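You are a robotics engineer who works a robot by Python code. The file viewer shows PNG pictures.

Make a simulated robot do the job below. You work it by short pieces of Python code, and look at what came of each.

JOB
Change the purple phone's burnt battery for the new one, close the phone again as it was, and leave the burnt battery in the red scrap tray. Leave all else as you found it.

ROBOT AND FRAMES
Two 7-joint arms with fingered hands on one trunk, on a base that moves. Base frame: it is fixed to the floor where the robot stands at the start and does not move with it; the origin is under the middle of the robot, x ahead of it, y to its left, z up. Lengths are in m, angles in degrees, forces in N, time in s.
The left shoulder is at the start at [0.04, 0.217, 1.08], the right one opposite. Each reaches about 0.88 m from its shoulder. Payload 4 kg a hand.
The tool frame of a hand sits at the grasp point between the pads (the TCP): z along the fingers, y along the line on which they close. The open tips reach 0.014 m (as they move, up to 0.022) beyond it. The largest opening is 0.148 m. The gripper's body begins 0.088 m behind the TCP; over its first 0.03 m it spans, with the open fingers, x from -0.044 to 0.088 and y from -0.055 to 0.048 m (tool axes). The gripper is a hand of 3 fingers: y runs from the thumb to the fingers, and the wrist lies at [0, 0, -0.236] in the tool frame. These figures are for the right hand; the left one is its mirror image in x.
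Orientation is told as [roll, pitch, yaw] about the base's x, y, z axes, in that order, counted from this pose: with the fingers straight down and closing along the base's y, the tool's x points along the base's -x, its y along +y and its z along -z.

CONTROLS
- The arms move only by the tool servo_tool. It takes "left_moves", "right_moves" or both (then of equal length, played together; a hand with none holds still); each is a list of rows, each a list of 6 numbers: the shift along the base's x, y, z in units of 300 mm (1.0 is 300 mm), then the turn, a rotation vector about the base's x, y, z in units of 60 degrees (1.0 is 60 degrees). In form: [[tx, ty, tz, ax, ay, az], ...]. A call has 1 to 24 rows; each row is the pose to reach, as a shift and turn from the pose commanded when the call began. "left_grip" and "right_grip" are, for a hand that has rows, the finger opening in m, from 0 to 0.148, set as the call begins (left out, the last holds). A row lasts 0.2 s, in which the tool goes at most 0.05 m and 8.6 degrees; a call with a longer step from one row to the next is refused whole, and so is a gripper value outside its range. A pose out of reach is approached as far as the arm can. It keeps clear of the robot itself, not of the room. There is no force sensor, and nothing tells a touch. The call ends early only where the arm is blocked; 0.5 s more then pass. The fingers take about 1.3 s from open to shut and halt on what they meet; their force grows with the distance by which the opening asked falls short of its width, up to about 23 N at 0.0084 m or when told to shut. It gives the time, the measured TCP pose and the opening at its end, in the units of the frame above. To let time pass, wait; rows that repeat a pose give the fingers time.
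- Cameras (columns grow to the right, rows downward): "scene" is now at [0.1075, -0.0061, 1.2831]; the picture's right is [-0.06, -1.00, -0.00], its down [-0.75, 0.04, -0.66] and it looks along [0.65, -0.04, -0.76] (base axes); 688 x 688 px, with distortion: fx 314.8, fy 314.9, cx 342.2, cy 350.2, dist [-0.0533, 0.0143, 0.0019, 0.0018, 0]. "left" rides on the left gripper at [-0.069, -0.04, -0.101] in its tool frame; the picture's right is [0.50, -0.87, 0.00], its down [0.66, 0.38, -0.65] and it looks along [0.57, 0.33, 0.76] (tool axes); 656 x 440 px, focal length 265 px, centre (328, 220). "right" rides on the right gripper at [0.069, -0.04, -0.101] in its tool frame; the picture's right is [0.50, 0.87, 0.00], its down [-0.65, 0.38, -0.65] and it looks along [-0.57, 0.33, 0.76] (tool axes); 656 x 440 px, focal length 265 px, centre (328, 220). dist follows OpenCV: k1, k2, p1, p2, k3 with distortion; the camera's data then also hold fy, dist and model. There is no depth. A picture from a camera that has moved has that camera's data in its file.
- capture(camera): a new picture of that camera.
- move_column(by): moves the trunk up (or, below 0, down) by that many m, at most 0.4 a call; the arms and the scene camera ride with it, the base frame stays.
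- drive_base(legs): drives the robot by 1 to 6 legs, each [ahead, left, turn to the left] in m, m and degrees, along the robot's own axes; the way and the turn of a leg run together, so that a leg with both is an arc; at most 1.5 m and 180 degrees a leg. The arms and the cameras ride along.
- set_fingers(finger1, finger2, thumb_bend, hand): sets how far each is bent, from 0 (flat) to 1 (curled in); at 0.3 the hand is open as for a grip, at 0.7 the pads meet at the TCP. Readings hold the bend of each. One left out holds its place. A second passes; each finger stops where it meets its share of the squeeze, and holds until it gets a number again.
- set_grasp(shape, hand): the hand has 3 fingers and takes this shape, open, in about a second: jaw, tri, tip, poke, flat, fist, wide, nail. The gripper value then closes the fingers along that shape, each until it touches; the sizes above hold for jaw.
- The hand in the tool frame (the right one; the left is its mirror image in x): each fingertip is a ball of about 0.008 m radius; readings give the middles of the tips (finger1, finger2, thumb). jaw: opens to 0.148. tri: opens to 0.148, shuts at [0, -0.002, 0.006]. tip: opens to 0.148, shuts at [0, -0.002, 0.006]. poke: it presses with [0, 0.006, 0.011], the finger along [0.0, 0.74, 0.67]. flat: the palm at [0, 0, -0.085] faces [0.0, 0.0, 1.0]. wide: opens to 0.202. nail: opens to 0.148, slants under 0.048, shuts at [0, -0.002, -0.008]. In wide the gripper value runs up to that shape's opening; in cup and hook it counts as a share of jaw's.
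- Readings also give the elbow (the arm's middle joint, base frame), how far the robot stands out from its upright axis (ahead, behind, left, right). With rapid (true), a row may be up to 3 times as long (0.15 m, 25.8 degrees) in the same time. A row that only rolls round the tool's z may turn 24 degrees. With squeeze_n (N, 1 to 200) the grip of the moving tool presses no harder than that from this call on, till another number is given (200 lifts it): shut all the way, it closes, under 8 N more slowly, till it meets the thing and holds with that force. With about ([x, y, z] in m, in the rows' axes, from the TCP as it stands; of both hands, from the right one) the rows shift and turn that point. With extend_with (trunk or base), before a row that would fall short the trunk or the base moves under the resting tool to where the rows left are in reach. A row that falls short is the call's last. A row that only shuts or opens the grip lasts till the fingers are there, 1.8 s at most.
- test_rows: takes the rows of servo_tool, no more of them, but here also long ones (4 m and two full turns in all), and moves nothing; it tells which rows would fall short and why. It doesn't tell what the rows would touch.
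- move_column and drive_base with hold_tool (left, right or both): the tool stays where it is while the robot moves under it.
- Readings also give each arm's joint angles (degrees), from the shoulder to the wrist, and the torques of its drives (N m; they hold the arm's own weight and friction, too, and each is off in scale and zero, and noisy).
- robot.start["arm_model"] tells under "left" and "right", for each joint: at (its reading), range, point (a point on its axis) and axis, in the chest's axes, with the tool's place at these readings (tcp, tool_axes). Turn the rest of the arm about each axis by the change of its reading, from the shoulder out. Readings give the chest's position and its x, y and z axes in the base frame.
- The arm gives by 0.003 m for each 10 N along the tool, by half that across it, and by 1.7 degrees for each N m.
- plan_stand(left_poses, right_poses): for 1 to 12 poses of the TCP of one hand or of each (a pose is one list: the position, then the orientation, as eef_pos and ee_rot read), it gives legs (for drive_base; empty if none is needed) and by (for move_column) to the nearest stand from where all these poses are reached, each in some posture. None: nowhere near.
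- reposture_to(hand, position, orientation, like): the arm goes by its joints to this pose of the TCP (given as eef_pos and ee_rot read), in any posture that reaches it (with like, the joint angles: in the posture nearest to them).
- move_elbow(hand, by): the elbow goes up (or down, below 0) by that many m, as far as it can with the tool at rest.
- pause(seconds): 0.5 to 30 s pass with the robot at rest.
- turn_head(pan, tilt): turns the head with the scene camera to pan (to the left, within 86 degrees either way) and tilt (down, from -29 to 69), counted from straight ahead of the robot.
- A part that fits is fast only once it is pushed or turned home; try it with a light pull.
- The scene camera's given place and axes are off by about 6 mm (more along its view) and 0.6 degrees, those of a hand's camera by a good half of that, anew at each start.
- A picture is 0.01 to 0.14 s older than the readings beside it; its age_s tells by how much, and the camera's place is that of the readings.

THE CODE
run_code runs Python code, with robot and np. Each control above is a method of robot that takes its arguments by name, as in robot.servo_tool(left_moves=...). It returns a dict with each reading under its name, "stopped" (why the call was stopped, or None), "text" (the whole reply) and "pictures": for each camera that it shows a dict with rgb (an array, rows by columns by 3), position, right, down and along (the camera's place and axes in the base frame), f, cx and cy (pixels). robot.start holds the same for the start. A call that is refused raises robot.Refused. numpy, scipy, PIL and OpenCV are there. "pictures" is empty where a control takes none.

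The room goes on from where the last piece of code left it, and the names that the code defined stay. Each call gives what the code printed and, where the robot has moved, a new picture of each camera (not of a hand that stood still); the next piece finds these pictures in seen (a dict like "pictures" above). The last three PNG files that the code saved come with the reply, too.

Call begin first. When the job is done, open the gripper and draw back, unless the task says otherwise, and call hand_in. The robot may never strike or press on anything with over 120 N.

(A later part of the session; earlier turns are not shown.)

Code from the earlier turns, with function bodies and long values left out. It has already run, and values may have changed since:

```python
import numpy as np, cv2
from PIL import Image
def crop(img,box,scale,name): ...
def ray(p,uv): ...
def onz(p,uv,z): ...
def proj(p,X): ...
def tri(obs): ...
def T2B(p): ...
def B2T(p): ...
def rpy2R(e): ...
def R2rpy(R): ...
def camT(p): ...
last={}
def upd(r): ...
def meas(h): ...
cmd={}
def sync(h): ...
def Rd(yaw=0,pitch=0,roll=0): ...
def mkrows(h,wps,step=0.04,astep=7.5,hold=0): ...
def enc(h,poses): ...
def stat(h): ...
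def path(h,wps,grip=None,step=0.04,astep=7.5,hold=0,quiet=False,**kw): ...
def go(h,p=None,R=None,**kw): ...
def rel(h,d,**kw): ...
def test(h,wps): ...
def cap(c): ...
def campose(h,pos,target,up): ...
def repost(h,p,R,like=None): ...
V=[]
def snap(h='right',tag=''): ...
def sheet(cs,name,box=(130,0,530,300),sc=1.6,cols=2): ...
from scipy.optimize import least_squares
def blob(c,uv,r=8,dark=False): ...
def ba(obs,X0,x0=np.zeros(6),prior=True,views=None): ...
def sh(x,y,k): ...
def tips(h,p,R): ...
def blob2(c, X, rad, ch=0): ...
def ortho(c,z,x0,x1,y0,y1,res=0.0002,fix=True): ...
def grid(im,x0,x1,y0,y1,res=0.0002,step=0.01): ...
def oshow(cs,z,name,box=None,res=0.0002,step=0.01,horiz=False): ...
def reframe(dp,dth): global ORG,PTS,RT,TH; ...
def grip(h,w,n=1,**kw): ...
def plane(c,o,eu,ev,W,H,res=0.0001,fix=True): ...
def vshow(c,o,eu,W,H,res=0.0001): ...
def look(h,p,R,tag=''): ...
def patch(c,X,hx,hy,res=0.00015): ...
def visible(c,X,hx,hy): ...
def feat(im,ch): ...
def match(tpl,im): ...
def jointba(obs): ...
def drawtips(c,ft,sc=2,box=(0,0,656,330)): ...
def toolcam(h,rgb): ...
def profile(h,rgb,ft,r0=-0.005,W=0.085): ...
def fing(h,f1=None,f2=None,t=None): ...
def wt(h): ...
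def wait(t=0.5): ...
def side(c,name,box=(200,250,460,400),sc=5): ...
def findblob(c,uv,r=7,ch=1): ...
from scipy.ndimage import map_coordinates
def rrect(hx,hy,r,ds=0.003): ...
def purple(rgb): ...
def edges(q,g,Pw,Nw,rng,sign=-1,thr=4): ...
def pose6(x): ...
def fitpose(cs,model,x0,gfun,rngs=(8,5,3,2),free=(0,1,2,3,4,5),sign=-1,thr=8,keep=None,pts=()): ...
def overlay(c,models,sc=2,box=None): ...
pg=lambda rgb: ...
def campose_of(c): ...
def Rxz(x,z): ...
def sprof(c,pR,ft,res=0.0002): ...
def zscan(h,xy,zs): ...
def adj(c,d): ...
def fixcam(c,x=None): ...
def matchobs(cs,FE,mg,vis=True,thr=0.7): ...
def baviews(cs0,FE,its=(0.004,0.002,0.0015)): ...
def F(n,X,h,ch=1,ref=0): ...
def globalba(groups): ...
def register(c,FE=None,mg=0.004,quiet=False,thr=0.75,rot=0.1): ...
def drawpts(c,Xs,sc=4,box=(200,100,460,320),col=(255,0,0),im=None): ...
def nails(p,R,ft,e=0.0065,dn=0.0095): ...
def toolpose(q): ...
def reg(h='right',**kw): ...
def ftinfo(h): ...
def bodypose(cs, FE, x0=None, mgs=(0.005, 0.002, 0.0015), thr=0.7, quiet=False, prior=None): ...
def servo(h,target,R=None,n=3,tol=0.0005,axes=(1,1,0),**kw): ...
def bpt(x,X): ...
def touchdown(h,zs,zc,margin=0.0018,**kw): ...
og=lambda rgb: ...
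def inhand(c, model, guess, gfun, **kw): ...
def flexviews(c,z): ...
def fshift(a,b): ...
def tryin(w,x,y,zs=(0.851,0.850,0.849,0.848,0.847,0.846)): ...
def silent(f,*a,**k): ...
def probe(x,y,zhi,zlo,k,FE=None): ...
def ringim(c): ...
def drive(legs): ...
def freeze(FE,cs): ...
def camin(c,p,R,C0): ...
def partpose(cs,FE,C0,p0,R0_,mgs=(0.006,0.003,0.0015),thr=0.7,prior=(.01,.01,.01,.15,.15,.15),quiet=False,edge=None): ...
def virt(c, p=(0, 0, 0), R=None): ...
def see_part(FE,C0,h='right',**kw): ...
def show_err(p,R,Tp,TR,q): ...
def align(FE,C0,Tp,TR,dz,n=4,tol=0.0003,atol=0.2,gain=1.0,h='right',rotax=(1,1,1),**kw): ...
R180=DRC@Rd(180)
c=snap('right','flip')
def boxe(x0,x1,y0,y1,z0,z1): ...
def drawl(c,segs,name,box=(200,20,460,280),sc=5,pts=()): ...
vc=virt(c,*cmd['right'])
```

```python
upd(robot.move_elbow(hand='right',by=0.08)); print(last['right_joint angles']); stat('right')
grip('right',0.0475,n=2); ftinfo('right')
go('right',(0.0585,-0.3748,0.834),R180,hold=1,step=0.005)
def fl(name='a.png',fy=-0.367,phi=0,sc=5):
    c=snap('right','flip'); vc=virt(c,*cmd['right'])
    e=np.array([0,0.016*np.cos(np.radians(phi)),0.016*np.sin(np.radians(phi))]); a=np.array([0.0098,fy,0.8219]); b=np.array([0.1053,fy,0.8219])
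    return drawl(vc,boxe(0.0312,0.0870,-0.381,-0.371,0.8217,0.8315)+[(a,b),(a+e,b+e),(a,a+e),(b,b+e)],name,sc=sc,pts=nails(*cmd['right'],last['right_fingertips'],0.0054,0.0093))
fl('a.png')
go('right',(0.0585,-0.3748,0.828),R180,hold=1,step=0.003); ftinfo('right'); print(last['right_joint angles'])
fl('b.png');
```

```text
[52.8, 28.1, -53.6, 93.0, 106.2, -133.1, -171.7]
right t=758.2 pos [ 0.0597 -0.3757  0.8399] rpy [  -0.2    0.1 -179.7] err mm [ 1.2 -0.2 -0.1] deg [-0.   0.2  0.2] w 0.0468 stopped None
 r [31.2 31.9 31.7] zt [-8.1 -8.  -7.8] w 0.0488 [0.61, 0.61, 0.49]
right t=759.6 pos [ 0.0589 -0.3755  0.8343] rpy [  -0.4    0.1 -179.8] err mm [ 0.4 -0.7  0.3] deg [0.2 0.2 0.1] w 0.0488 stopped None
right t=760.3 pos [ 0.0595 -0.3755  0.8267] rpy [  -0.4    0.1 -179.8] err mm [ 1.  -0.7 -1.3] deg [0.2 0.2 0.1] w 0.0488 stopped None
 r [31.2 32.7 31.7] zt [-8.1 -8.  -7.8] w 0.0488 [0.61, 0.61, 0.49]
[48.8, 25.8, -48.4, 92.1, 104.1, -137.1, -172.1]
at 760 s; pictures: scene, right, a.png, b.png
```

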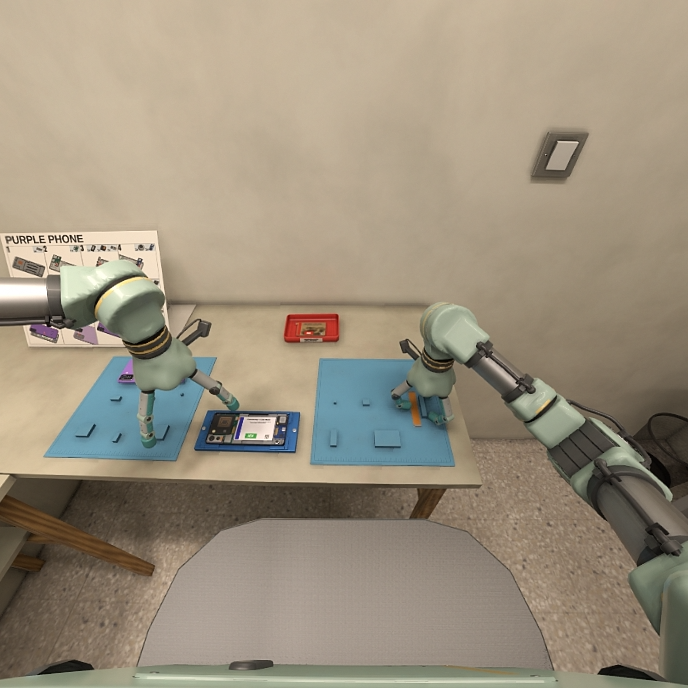

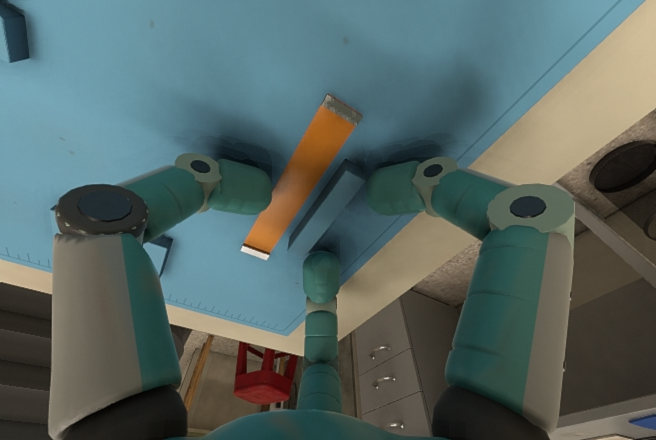

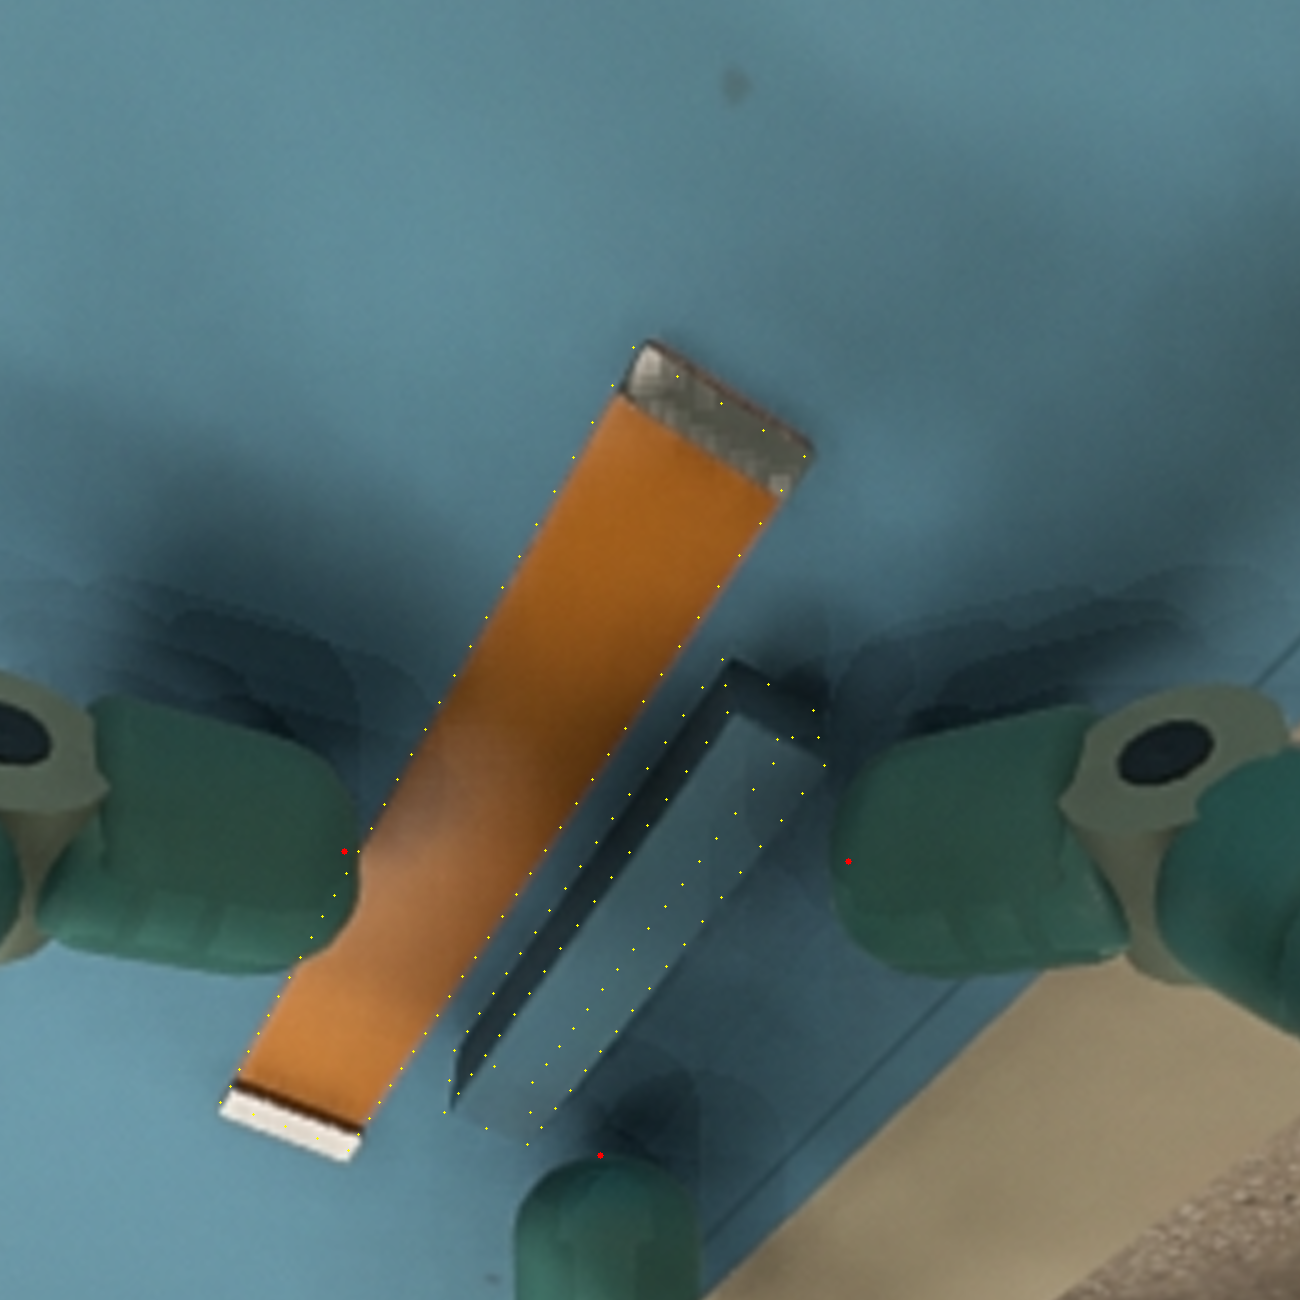

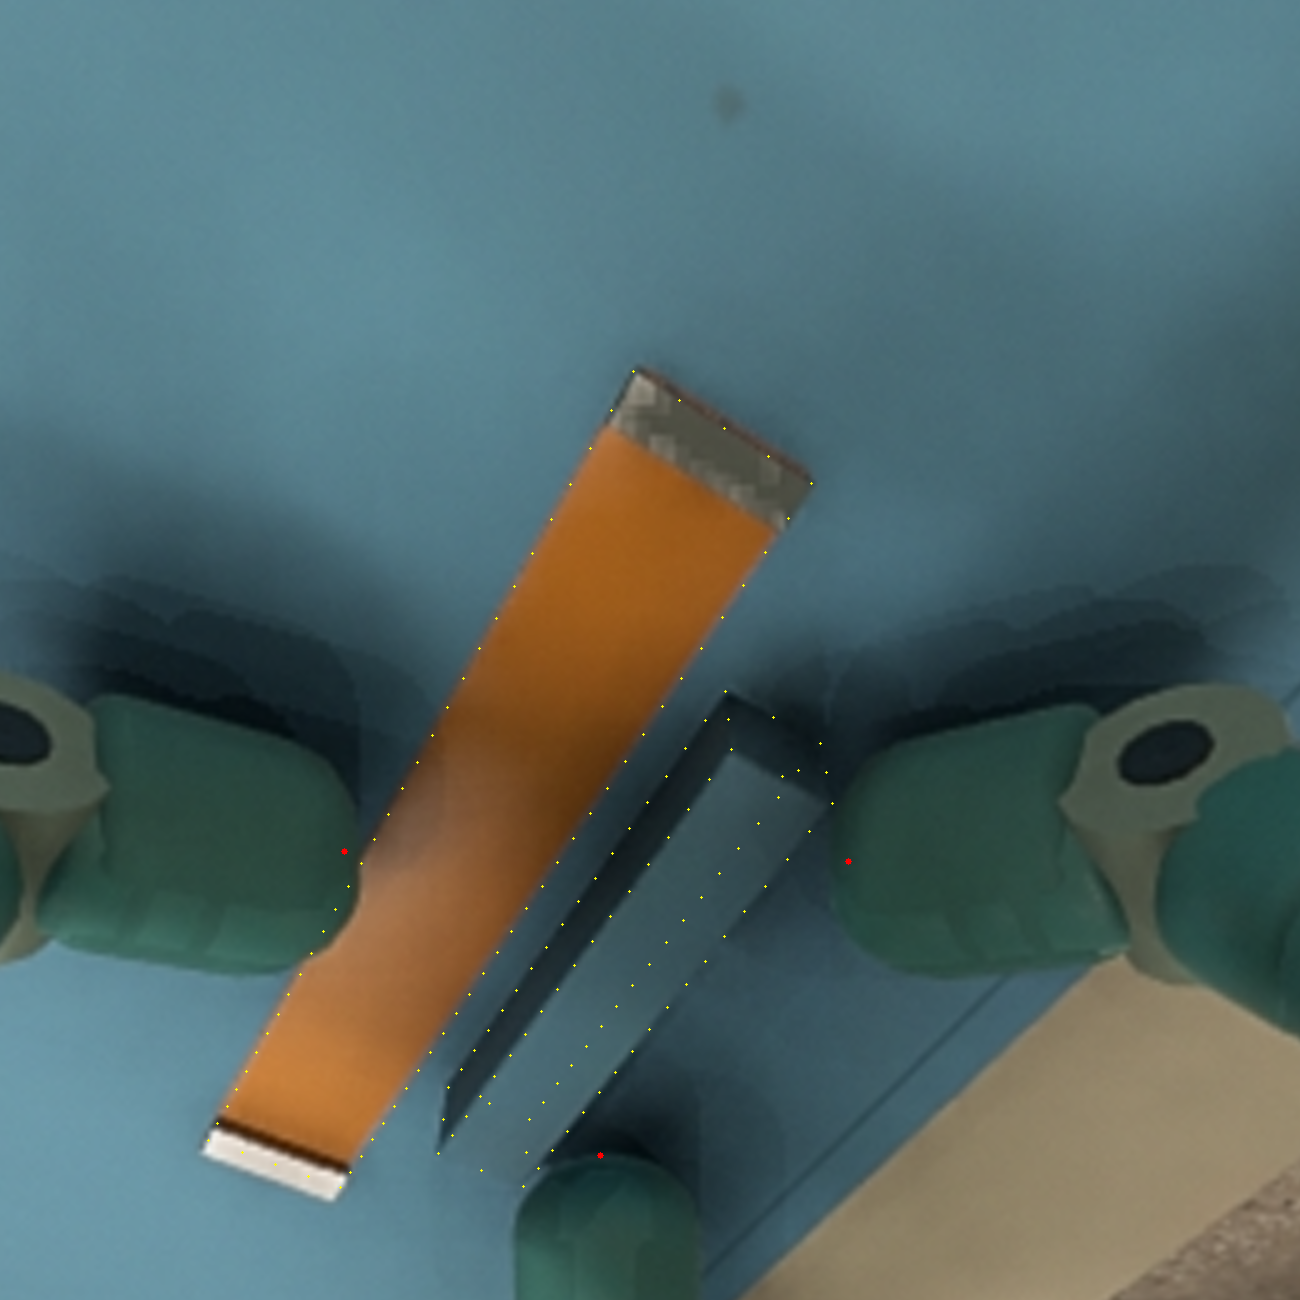

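```python
go('right',(0.0585,-0.3748,0.84),R180,step=0.004,quiet=True)
go('right',(0.0585,-0.3748,0.87),R180,quiet=True)
r=upd(robot.drive_base(legs=[[0,-0.09,0]],hold_tool='right')); wait(0.5); print(r['stopped'],B2T(np.r_[last['robot x, y, heading'][:2],0]))
sync('left'); stat('right'); print(last['right_joint angles']); sync('right')
go('right',(0.0585,-0.3748,0.85),R180,quiet=True)
go('right',(0.0585,-0.3748,0.836),R180,hold=2,step=0.005); print(last['right_joint angles'])
fl('a.png');
```

```text
None [-0.4585 -0.2944  0.    ]
right t=765.1 pos [ 0.0602 -0.3744  0.8706] rpy [  -0.4    0.2 -179.8] err mm [1.7 0.4 0.6] deg [0.2 0.1 0.2] w 0.0488 stopped None
[58.4, 17.3, -58.0, 90.3, 111.1, -138.7, -158.4]
right t=766.8 pos [ 0.0579 -0.374   0.8344] rpy [  -0.4    0.1 -179.8] err mm [-0.6  0.8 -1.6] deg [0.2 0.2 0.1] w 0.0488 stopped None
[53.5, 16.1, -55.9, 88.4, 103.6, -136.1, -163.6]
at 767 s; pictures: scene, right, left, a.png
```

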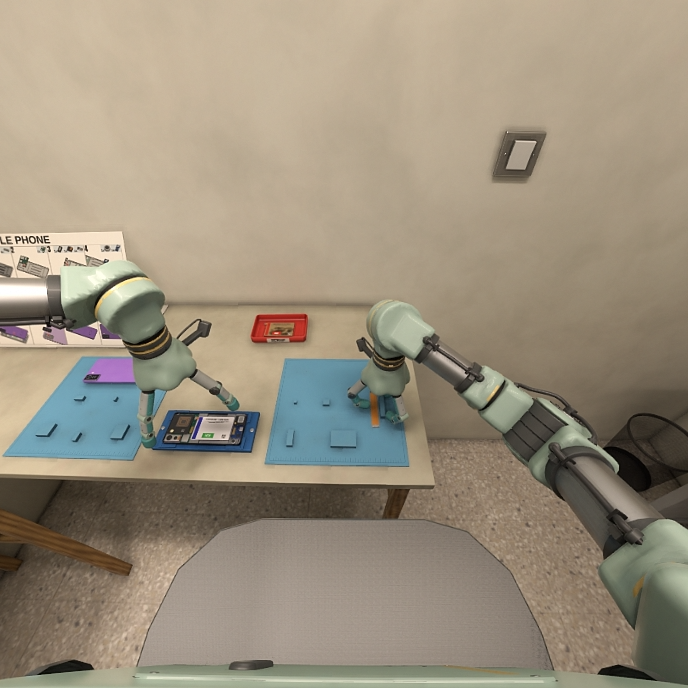

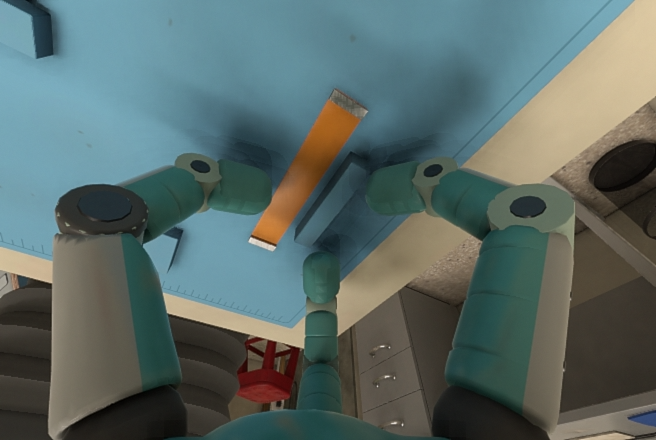

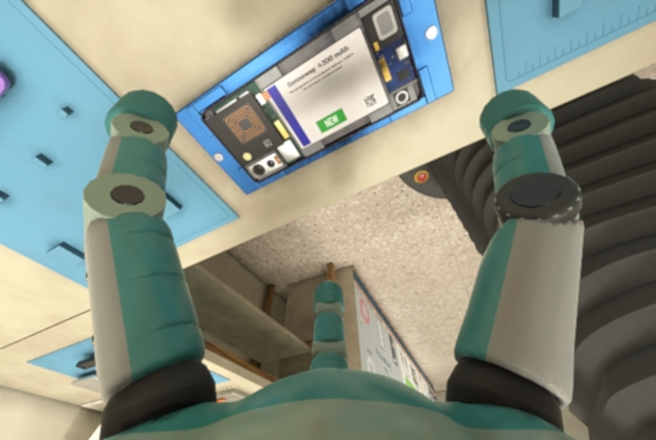

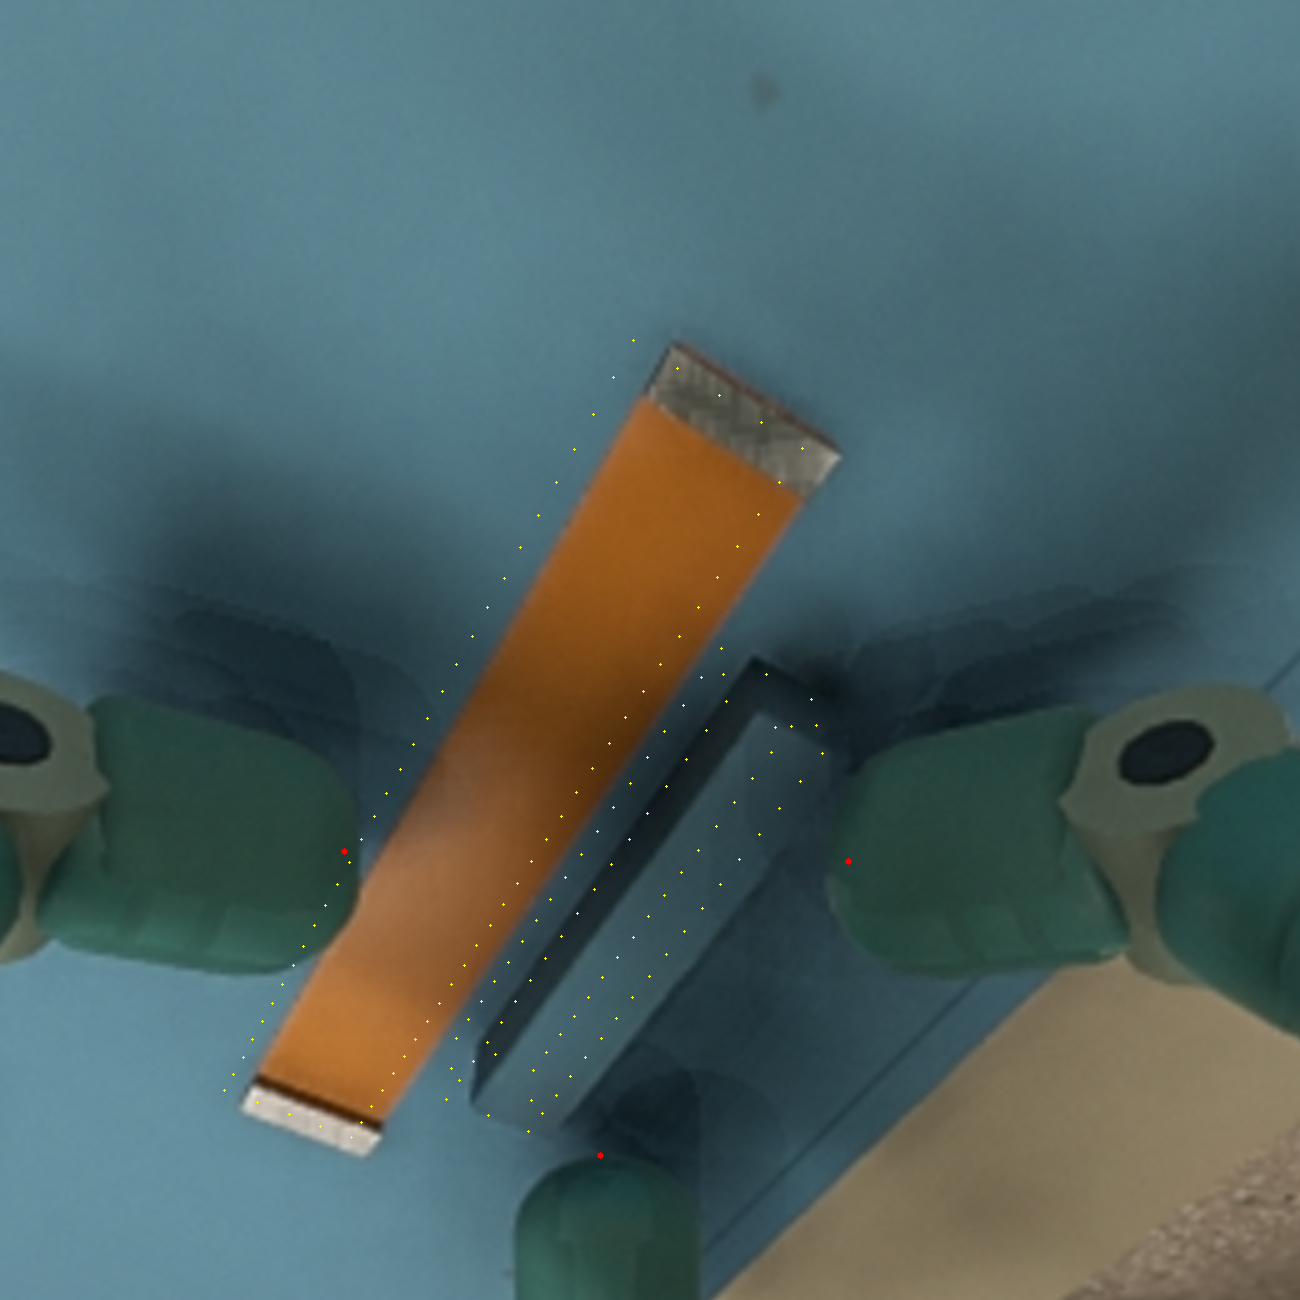

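```python
flipv=[v for v in V if v.get('tag')=='flip']; print(len(flipv))
c=flipv[1]; vc=virt(c,np.array([0.0585,-0.3755,0.84]),R180)
oshow([vc],0.8217,'a.png',box=(-0.12,0.16,-0.46,-0.2),res=0.00025,step=0.02)
```

```text
5
at 767 s; pictures: a.png
```

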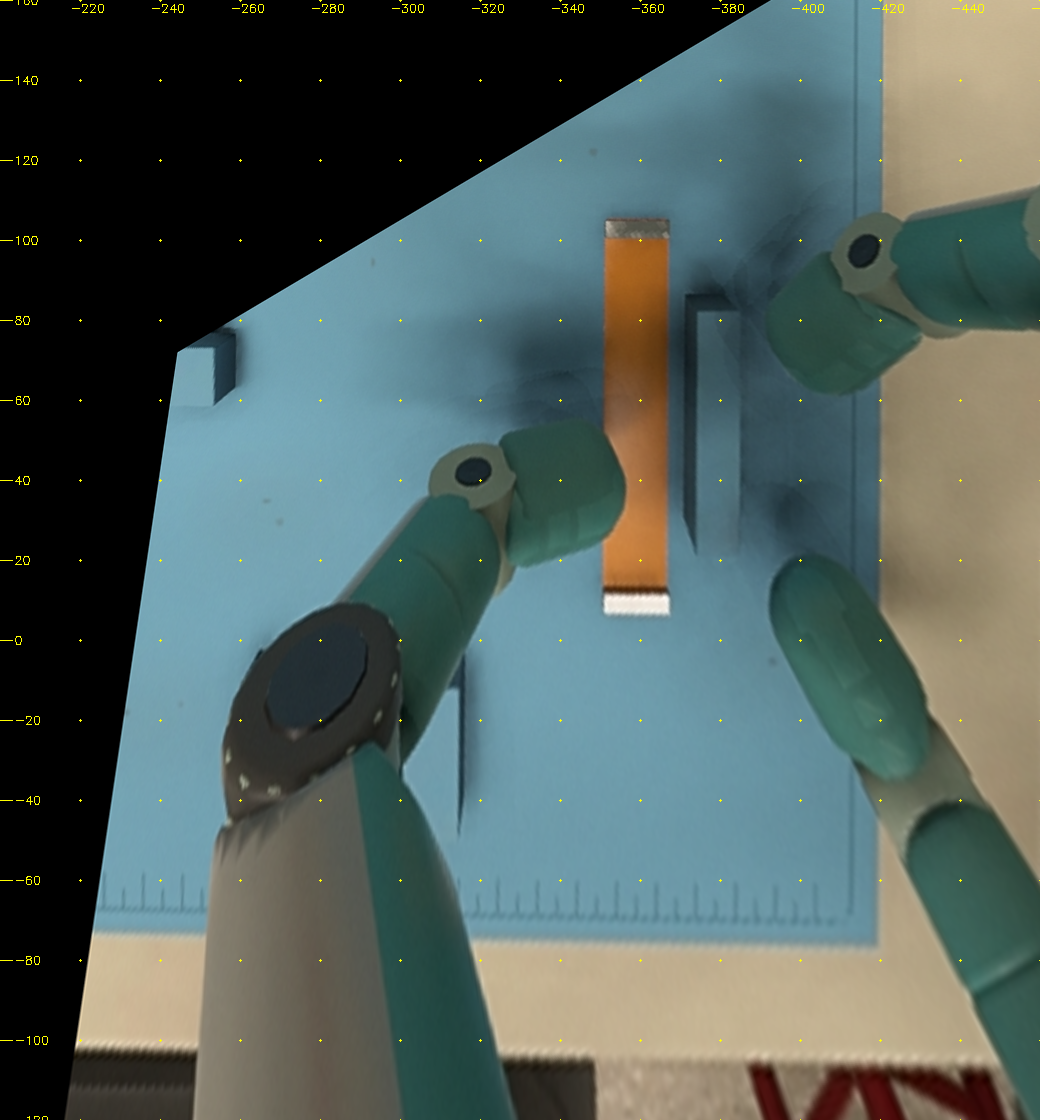

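```python
MATF=[F('s1',(0.122,-0.3482,0.8217),(0.003,0.003)),F('s2',(0.0945,-0.293,0.8217),(0.003,0.003)),F('s3',(0.0322,-0.268,0.8217),(0.006,0.005)),F('s4',(-0.0052,-0.393,0.8217),(0.003,0.003)),
      F('corner',(-0.070,-0.413,0.8217),(0.012,0.014)),F('tick',(-0.069,-0.350,0.8217),(0.010,0.012))]
for e in MATF:
    k=int(round(0.003/0.00015)); hx,hy=e['h']; e['tpl']=feat(patch(vc,e['X'],hx+0.003,hy+0.003),e['ch'])[k:-k,k:-k].astype(np.float32)
MOFF=np.array([0,0.0033,0.0])
def mreg(c=None,pr=True):
    global MOFF
    c=snap('right','flip') if c is None else c
    v=virt(c,cmd['right'][0]+MOFF,cmd['right'][1]); d=np.zeros(6)
    for m in(0.004,0.002):
        obs=matchobs([adj(v,d)],MATF,m,vis=False,thr=0.7)
        def f(z):
            q=adj(v,z); return np.r_[np.ravel([proj(q,MATF[j]['X'])[0]-uv for _,j,uv in obs])/0.2,z/np.r_[[0.002]*3,[np.radians(0.15)]*3]]
        d=least_squares(f,d,x_scale=0.001,loss='cauchy',f_scale=2).x
    q=adj(v,d); q['tcp'],q['R']=toolpose(q)
    if pr: print('cmd',np.round(cmd['right'][0]*1e3,1),'mreg',np.round(q['tcp']*1e3,1),np.round(R2rpy(q['R']),1),[MATF[j]['n'] for _,j,_ in obs],'rms %.2f'%(np.sqrt((f(d)[:-6]**2).mean())*0.2))
    return q
def fl(name='a.png',fy=-0.367,phi=0,sc=5,q=None,fz=0.8219):
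    q=mreg() if q is None else q
    e=np.array([0,0.016*np.cos(np.radians(phi)),0.016*np.sin(np.radians(phi))]); a=np.array([0.0098,fy,fz]); b=np.array([0.1053,fy,fz])
    nl=nails(q['tcp'],q['R'],last['right_fingertips'],0.0054,0.0093); print('  thumb nail',np.round(nl[2]*1e3,1))
    drawl(q,boxe(0.0312,0.0870,-0.381,-0.371,0.8217,0.8315)+[(a,b),(a+e,b+e),(a,a+e),(b,b+e)],name,sc=sc,pts=nl); return q
q=fl()
```

```text
cmd [  58.5 -374.8  836. ] mreg [  56.9 -372.4  835. ] [  -0.2    0.2 -179.9] ['s1', 's2', 's3', 'tick'] rms 0.57
  thumb nail [  56.6 -346.1  833.6]
at 767 s; pictures: a.png
```

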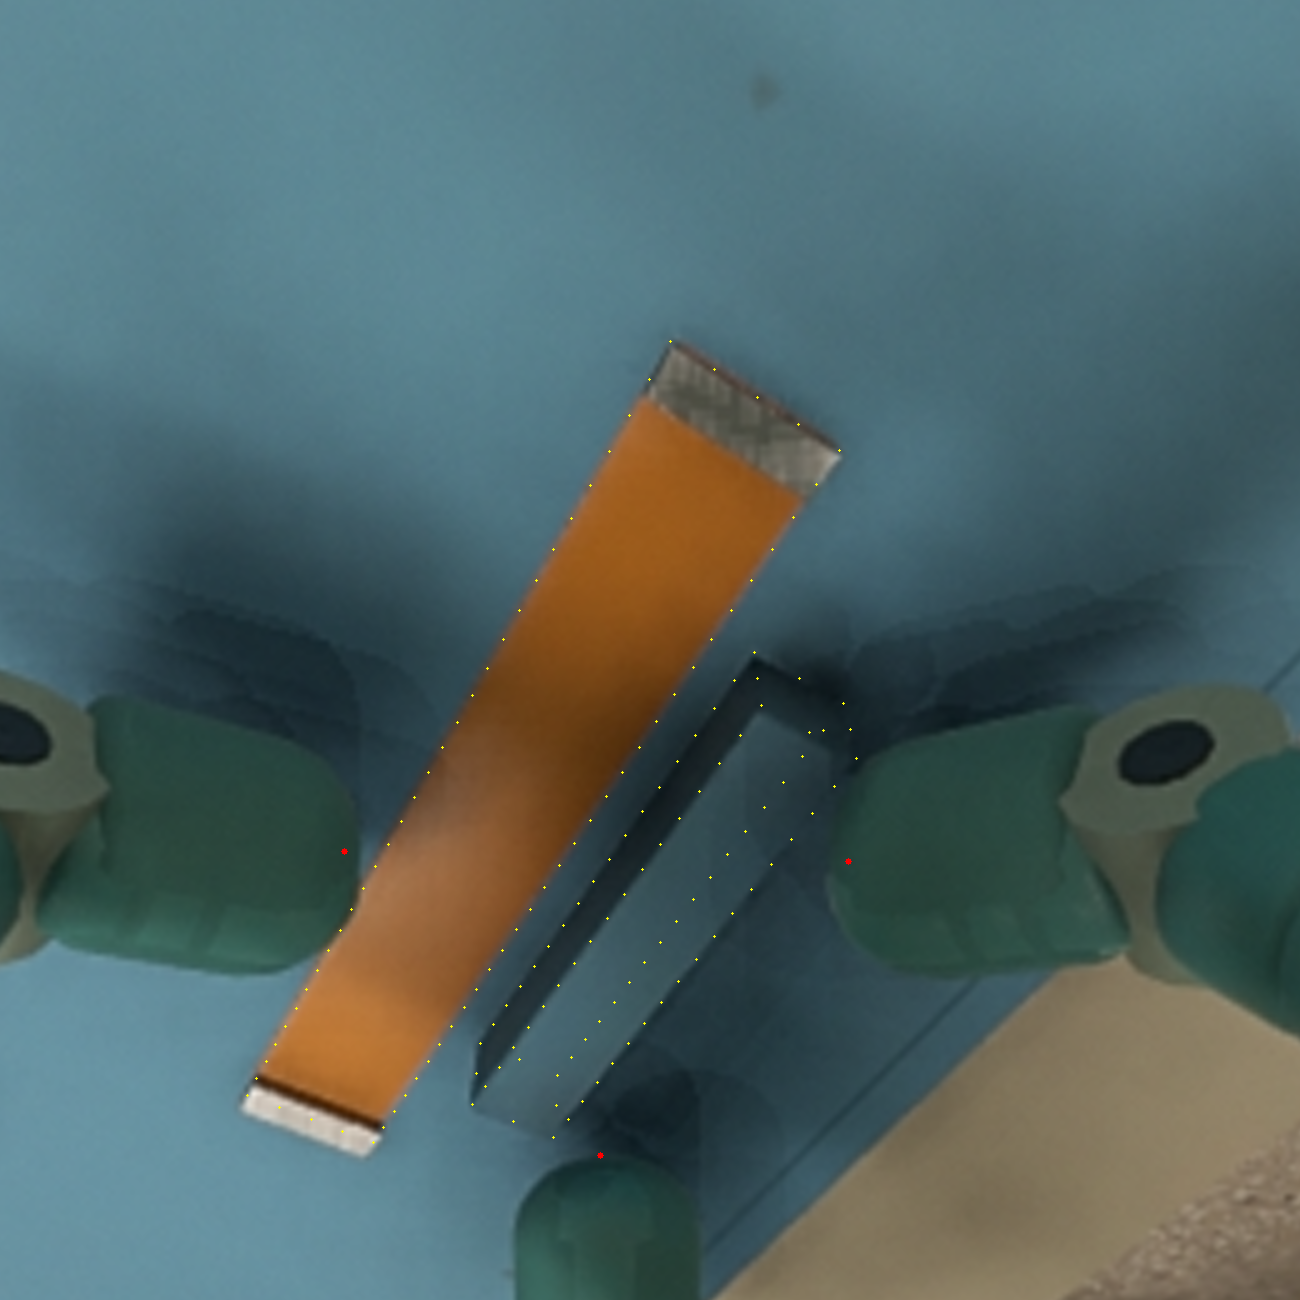

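```python
MOFF=np.array([-0.0012,0.0025,-0.0005])
go('right',(0.0598,-0.3778,0.834),R180,hold=2,step=0.003,quiet=True); q=mreg()
for z in (0.829,0.826,0.8245,0.8235,0.8225):
    y=cmd['right'][0][1]+np.clip(-0.3753-q['tcp'][1],-0.0006,0.0006)
    go('right',(0.0598,y,z),R180,hold=1,step=0.003,quiet=True); q=mreg()
ftinfo('right'); fl(q=q);
```

```text
cmd [  59.8 -377.8  834. ] mreg [  58.1 -375.7  832.8] [  -0.2    0.3 -179.9] ['s1', 's2', 's3', 's4', 'corner', 'tick'] rms 0.42
cmd [  59.8 -377.4  829. ] mreg [  58.5 -375.1  828. ] [  -0.2    0.2 -179.9] ['s1', 's2', 's3', 's4', 'corner', 'tick'] rms 0.74
cmd [  59.8 -377.5  826. ] mreg [  59.  -375.4  825.1] [  -0.2    0.2 -179.9] ['s1', 's3', 'corner', 'tick'] rms 0.10
cmd [  59.8 -377.5  824.5] mreg [  58.4 -375.6  823.3] [  -0.2    0.2 -179.9] ['s1', 's2', 's3', 'corner', 'tick'] rms 0.51
cmd [  59.8 -377.1  823.5] mreg [  58.  -375.   823.1] [  -0.3    0.3 -179.9] ['s1', 's2', 's3', 'corner', 'tick'] rms 0.57
cmd [  59.8 -377.4  822.5] mreg [  57.6 -375.4  822.9] [  -0.2    0.4 -179.9] ['s1', 's2', 's3', 's4', 'corner', 'tick'] rms 0.61
 r [31.2 30.4 31.7] zt [-8.1 -8.  -7.8] w 0.0483 [0.61, 0.61, 0.49]
  thumb nail [  57.3 -349.1  821.5]
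at 771 s; pictures: scene, right, a.png
```

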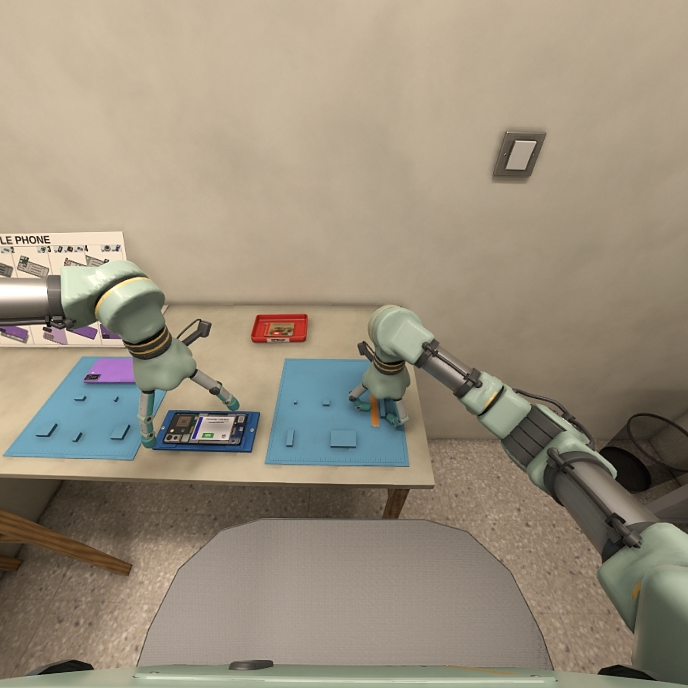

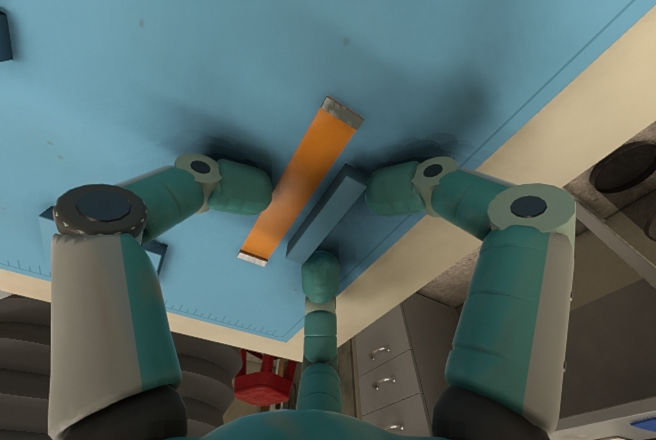

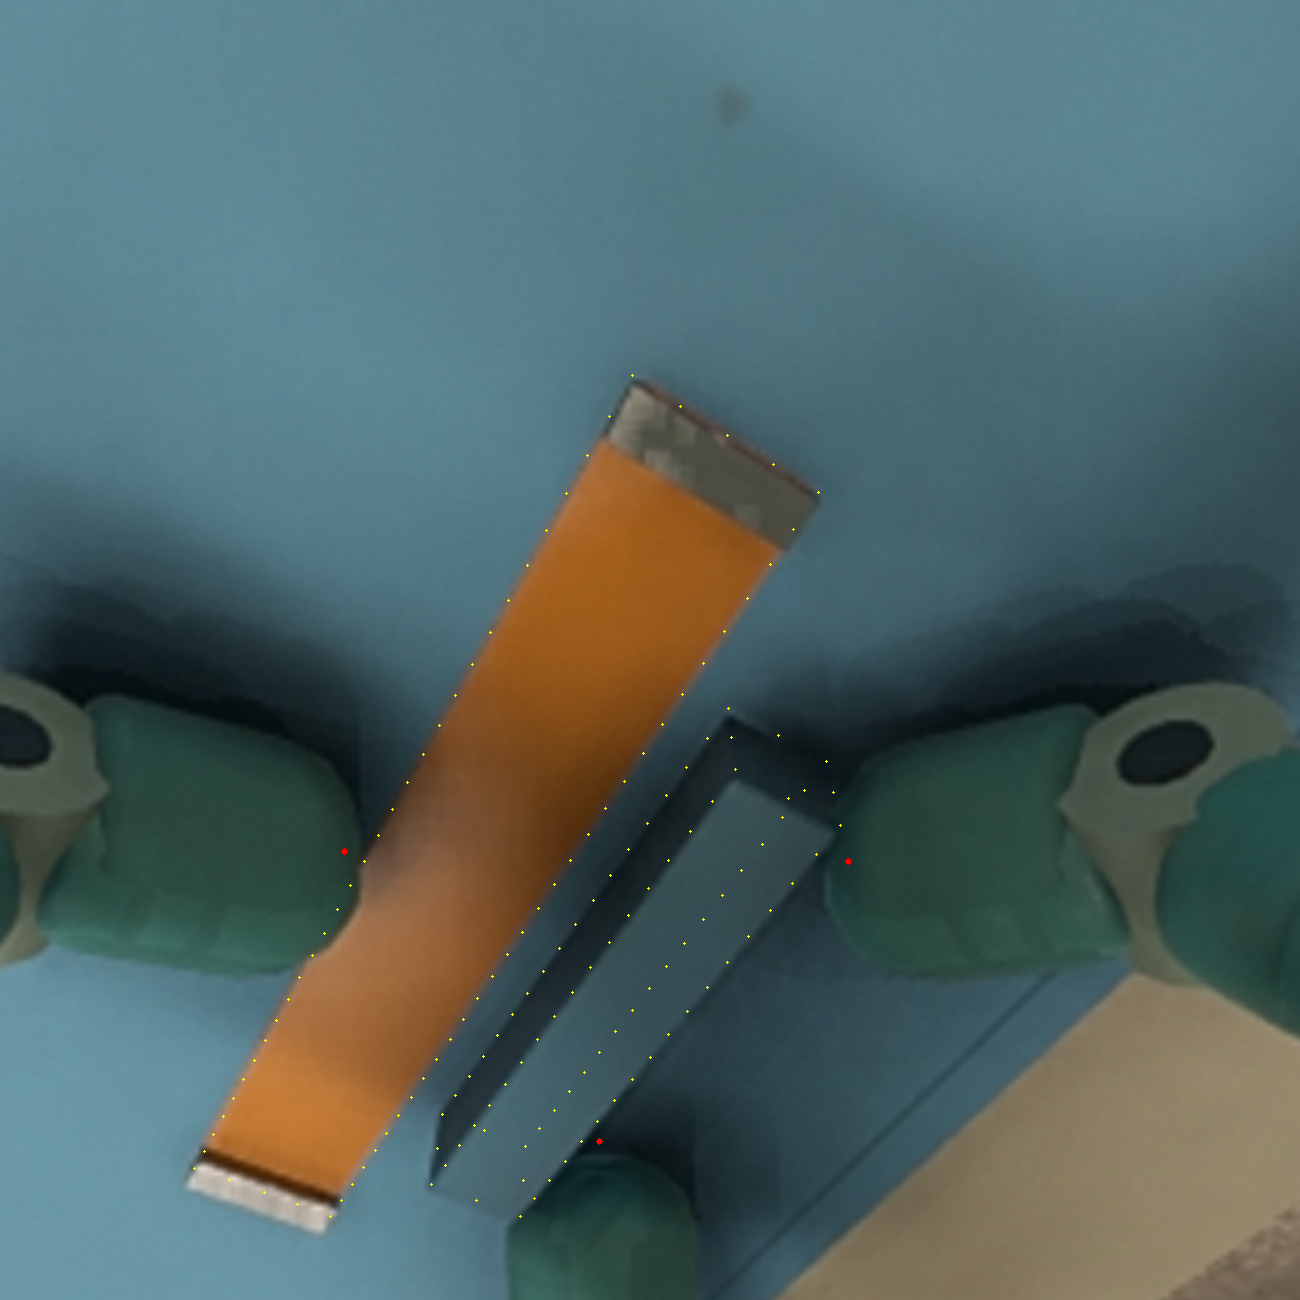

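```python
FX=np.array([-0.367,0.0,0.0])  # y of the low edge, yaw, roll
def flexgeom(x,xs,v):
    y0,yaw,phi=x[:3]; z0=0.8221+(x[3] if len(x)>3 else 0)
    return np.stack([xs,y0+(xs-0.058)*yaw+v*np.cos(phi),z0+v*np.sin(phi)+0*xs],1)
def ffit(q,x0=None,pr=True):
    global FX
    x=FX.copy() if x0 is None else np.array(x0,float); g=og(q['rgb']); xs=np.r_[np.arange(0.018,0.044,0.002),np.arange(0.064,0.098,0.002)]
    for rng in (7,4,2):
        E=[]
        for v,sg in ((0,-1),(0.016,1)):
            Pw=flexgeom(x,xs,v); Nw=np.tile([0,sg*np.cos(x[2]),sg*np.sin(x[2])],(len(xs),1))
            uv=proj(q,Pw); t=proj(q,Pw+[0.001,0,0])-uv; t/=np.linalg.norm(t,axis=1)[:,None]; nn=np.stack([-t[:,1],t[:,0]],1)
            nn*=np.sign((nn*(proj(q,Pw+Nw*0.001)-uv)).sum(1))[:,None]; ss=np.arange(-rng-1,rng+1.01,0.25)
            for k in range(len(xs)):
                pts=uv[k]+ss[:,None]*nn[k]; vv=map_coordinates(g,[pts[:,1],pts[:,0]],order=1); d=vv[:-8]-vv[8:]; i=np.argmax(d)
                if d[i]<12 or i in(0,len(d)-1): continue
                w=np.clip(d-0.7*d[i],0,None); E.append((xs[k],v,uv[k]+(ss[4:-4]*w).sum()/w.sum()*nn[k],nn[k]))
        def f(z): return np.array([(proj(q,flexgeom(z,np.array([a]),v))[0]-uv)@n for a,v,uv,n in E])
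        x=least_squares(f,x,x_scale=[0.001,0.01,0.05],loss='cauchy',f_scale=0.5).x
    FX=x
    if pr: print('  flex low edge y %.1f yaw %.1f roll %.1f -> high edge (%.1f, %.1f) n %d med %.2f'%(x[0]*1e3,np.degrees(x[1]),np.degrees(x[2]),(x[0]+0.016*np.cos(x[2]))*1e3,16*np.sin(x[2]),len(E),np.median(np.abs(f(x)))))
    return x
def st(y,z,x=0.0598,R=None,fit=True):
    go('right',(x,y,z),R180 if R is None else R,hold=1,step=0.002,quiet=True); q=mreg()
    nl=nails(q['tcp'],q['R'],[[0.027,0.016,-0.008],[-0.027,0.016,-0.008],[0,-0.0315,-0.008]],0.0054,0.0093); print('  nail y %.1f h %.1f'%(nl[2,1]*1e3,(nl[2,2]-0.8217)*1e3),'thumb r %.1f'%(-last['right_fingertips'][2][1]*1e3))
    if fit: ffit(q)
    return q
ffit(q)
for y in (-0.379,-0.3805,-0.382,-0.3835): q=st(y,0.823)
fl(q=q,fy=FX[0],phi=np.degrees(FX[2]));
```

```text
flex low edge y -366.4 yaw -0.3 roll 12.5 -> high edge (-350.8, 3.5) n 60 med 0.12
cmd [  59.8 -379.   823. ] mreg [  58.  -376.9  823. ] [  -0.2    0.3 -179.9] ['s1', 's2', 's3', 'corner', 'tick'] rms 0.13
  nail y -350.8 h 0.1 thumb r 31.7
  flex low edge y -366.3 yaw -0.2 roll 13.0 -> high edge (-350.7, 3.6) n 58 med 0.10
cmd [  59.8 -380.5  823. ] mreg [  58.2 -378.9  823.2] [  -0.1    0.3 -179.9] ['s1', 's2', 's3', 'corner', 'tick'] rms 0.81
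  nail y -352.8 h 0.2 thumb r 31.7
  flex low edge y -367.4 yaw -0.1 roll 13.4 -> high edge (-351.8, 3.7) n 58 med 0.10
cmd [  59.8 -382.   823. ] mreg [  57.9 -379.6  823.1] [  -0.2    0.3 -179.9] ['s1', 's2', 's3', 'corner', 'tick'] rms 1.57
  nail y -353.5 h 0.2 thumb r 31.7
  flex low edge y -368.2 yaw 0.1 roll 13.1 -> high edge (-352.6, 3.6) n 58 med 0.10
cmd [  59.8 -383.5  823. ] mreg [  58.2 -380.3  823.3] [  -0.1    0.4 -179.8] ['s1', 's2', 's3', 'corner', 'tick'] rms 1.78
  nail y -354.2 h 0.4 thumb r 31.7
  flex low edge y -368.7 yaw 0.1 roll 13.2 -> high edge (-353.1, 3.7) n 58 med 0.10
  thumb nail [  57.9 -354.   821.9]
at 774 s; pictures: scene, right, a.png
```

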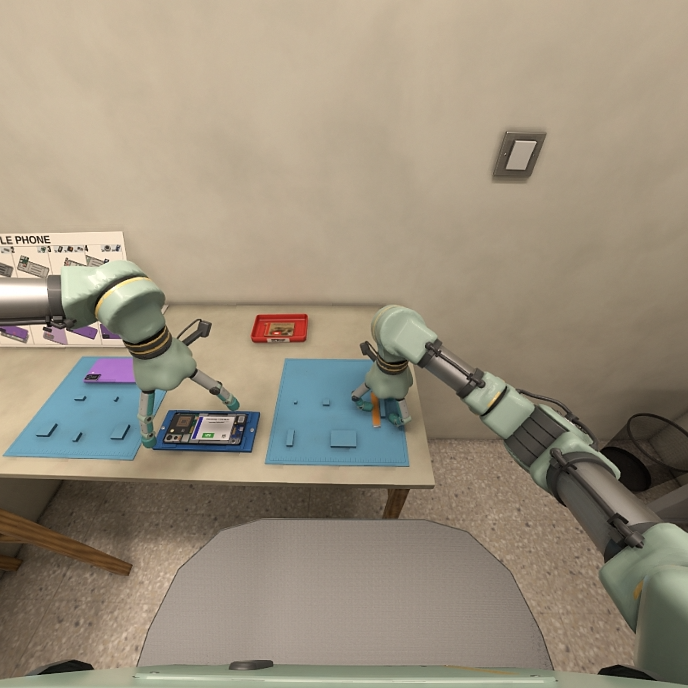

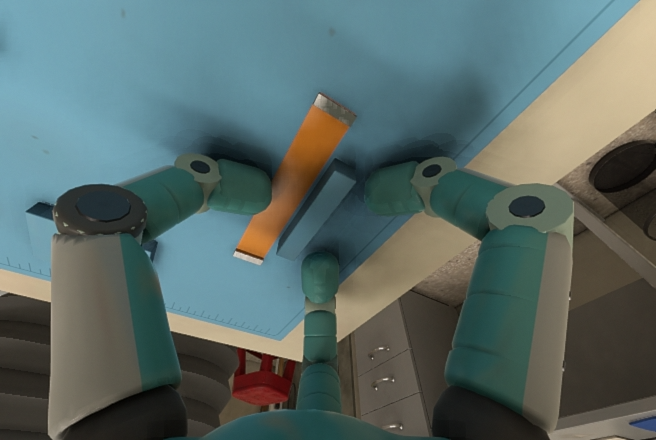

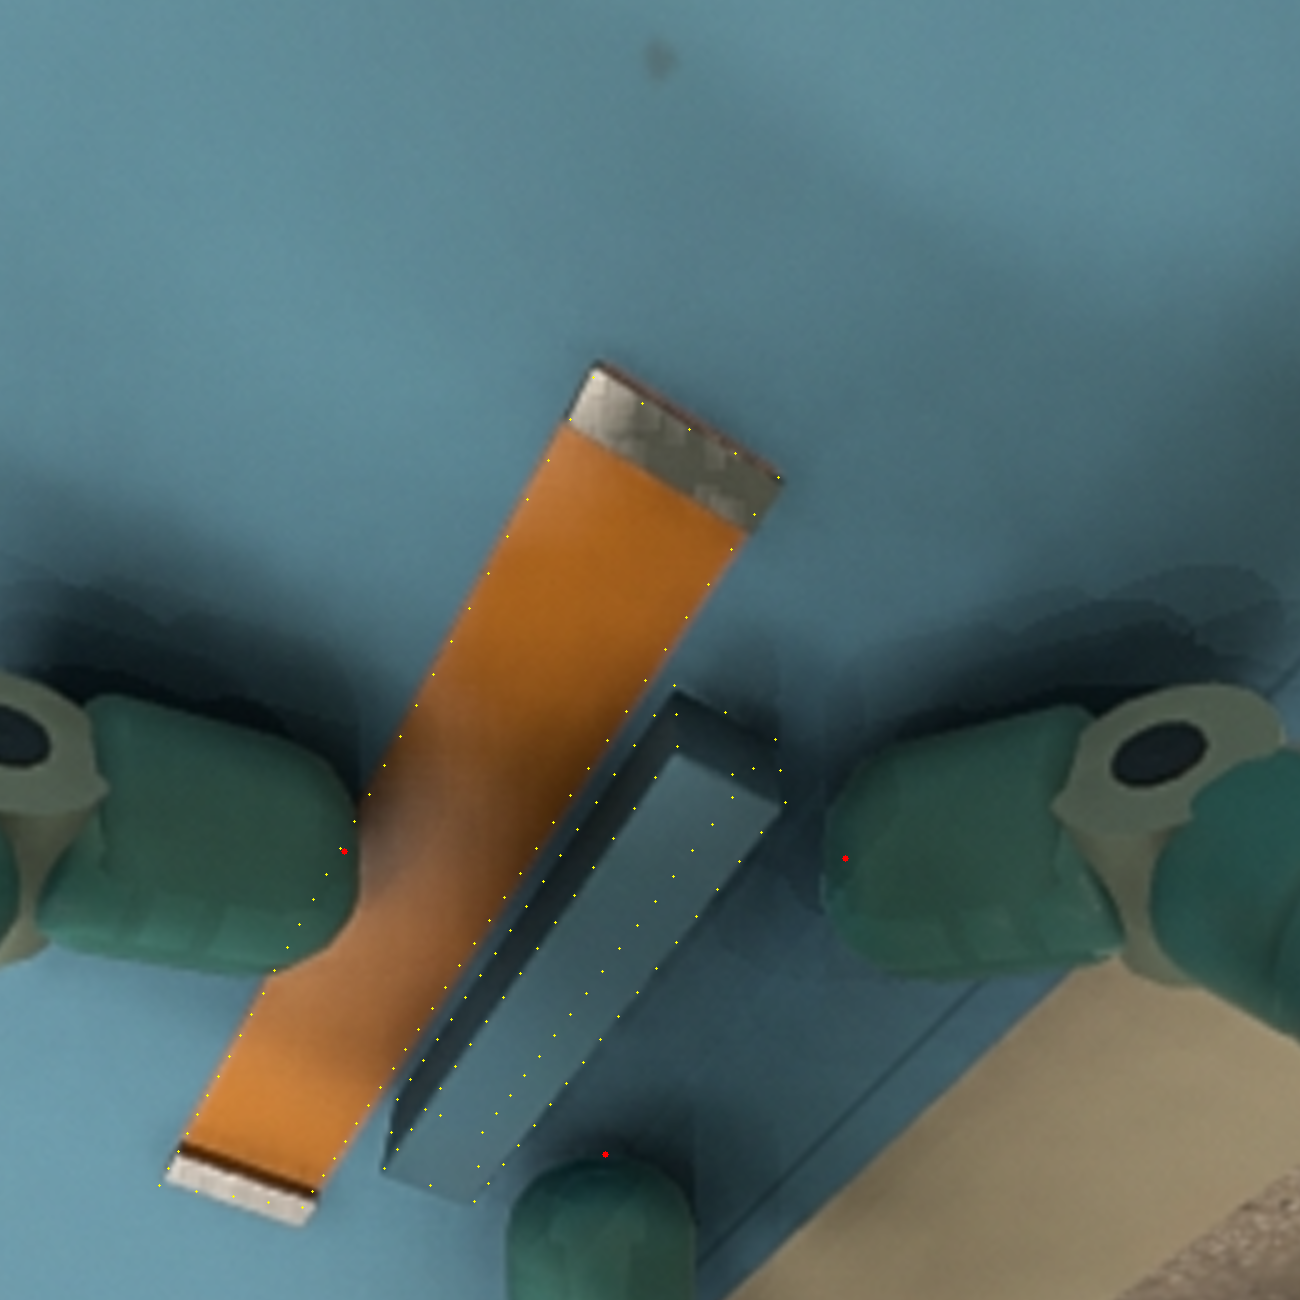

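```python
for y in (-0.385,-0.386,-0.387,-0.388): q=st(y,0.823)
fl(q=q,fy=FX[0],phi=np.degrees(FX[2]));
```

```text
cmd [  59.8 -385.   823. ] mreg [  58.  -381.5  823.3] [  -0.2    0.2 -179.9] ['s1', 's3', 'corner', 'tick'] rms 0.10
  nail y -355.4 h 0.4 thumb r 31.7
  flex low edge y -369.9 yaw -0.0 roll 13.5 -> high edge (-354.4, 3.7) n 58 med 0.09
cmd [  59.8 -386.   823. ] mreg [  58.1 -382.3  823.1] [  -0.2    0.2 -179.9] ['s1', 's3', 'corner', 'tick'] rms 0.09
  nail y -356.2 h 0.2 thumb r 31.7
  flex low edge y -370.4 yaw -0.3 roll 12.5 -> high edge (-354.7, 3.5) n 58 med 0.12
cmd [  59.8 -387.   823. ] mreg [  58.2 -382.8  823.2] [  -0.2    0.2 -179.9] ['s1', 's3', 'corner', 'tick'] rms 0.10
  nail y -356.7 h 0.3 thumb r 32.8
  flex low edge y -370.4 yaw -0.3 roll 12.7 -> high edge (-354.8, 3.5) n 58 med 0.14
cmd [  59.8 -388.   823. ] mreg [  58.1 -382.9  823.3] [  -0.3    0.2 -179.9] ['s1', 's3', 'corner', 'tick'] rms 0.14
  nail y -356.8 h 0.4 thumb r 32.8
  flex low edge y -370.4 yaw -0.3 roll 12.5 -> high edge (-354.8, 3.5) n 59 med 0.12
  thumb nail [  58.  -355.5  822. ]
at 777 s; pictures: scene, a.png
```

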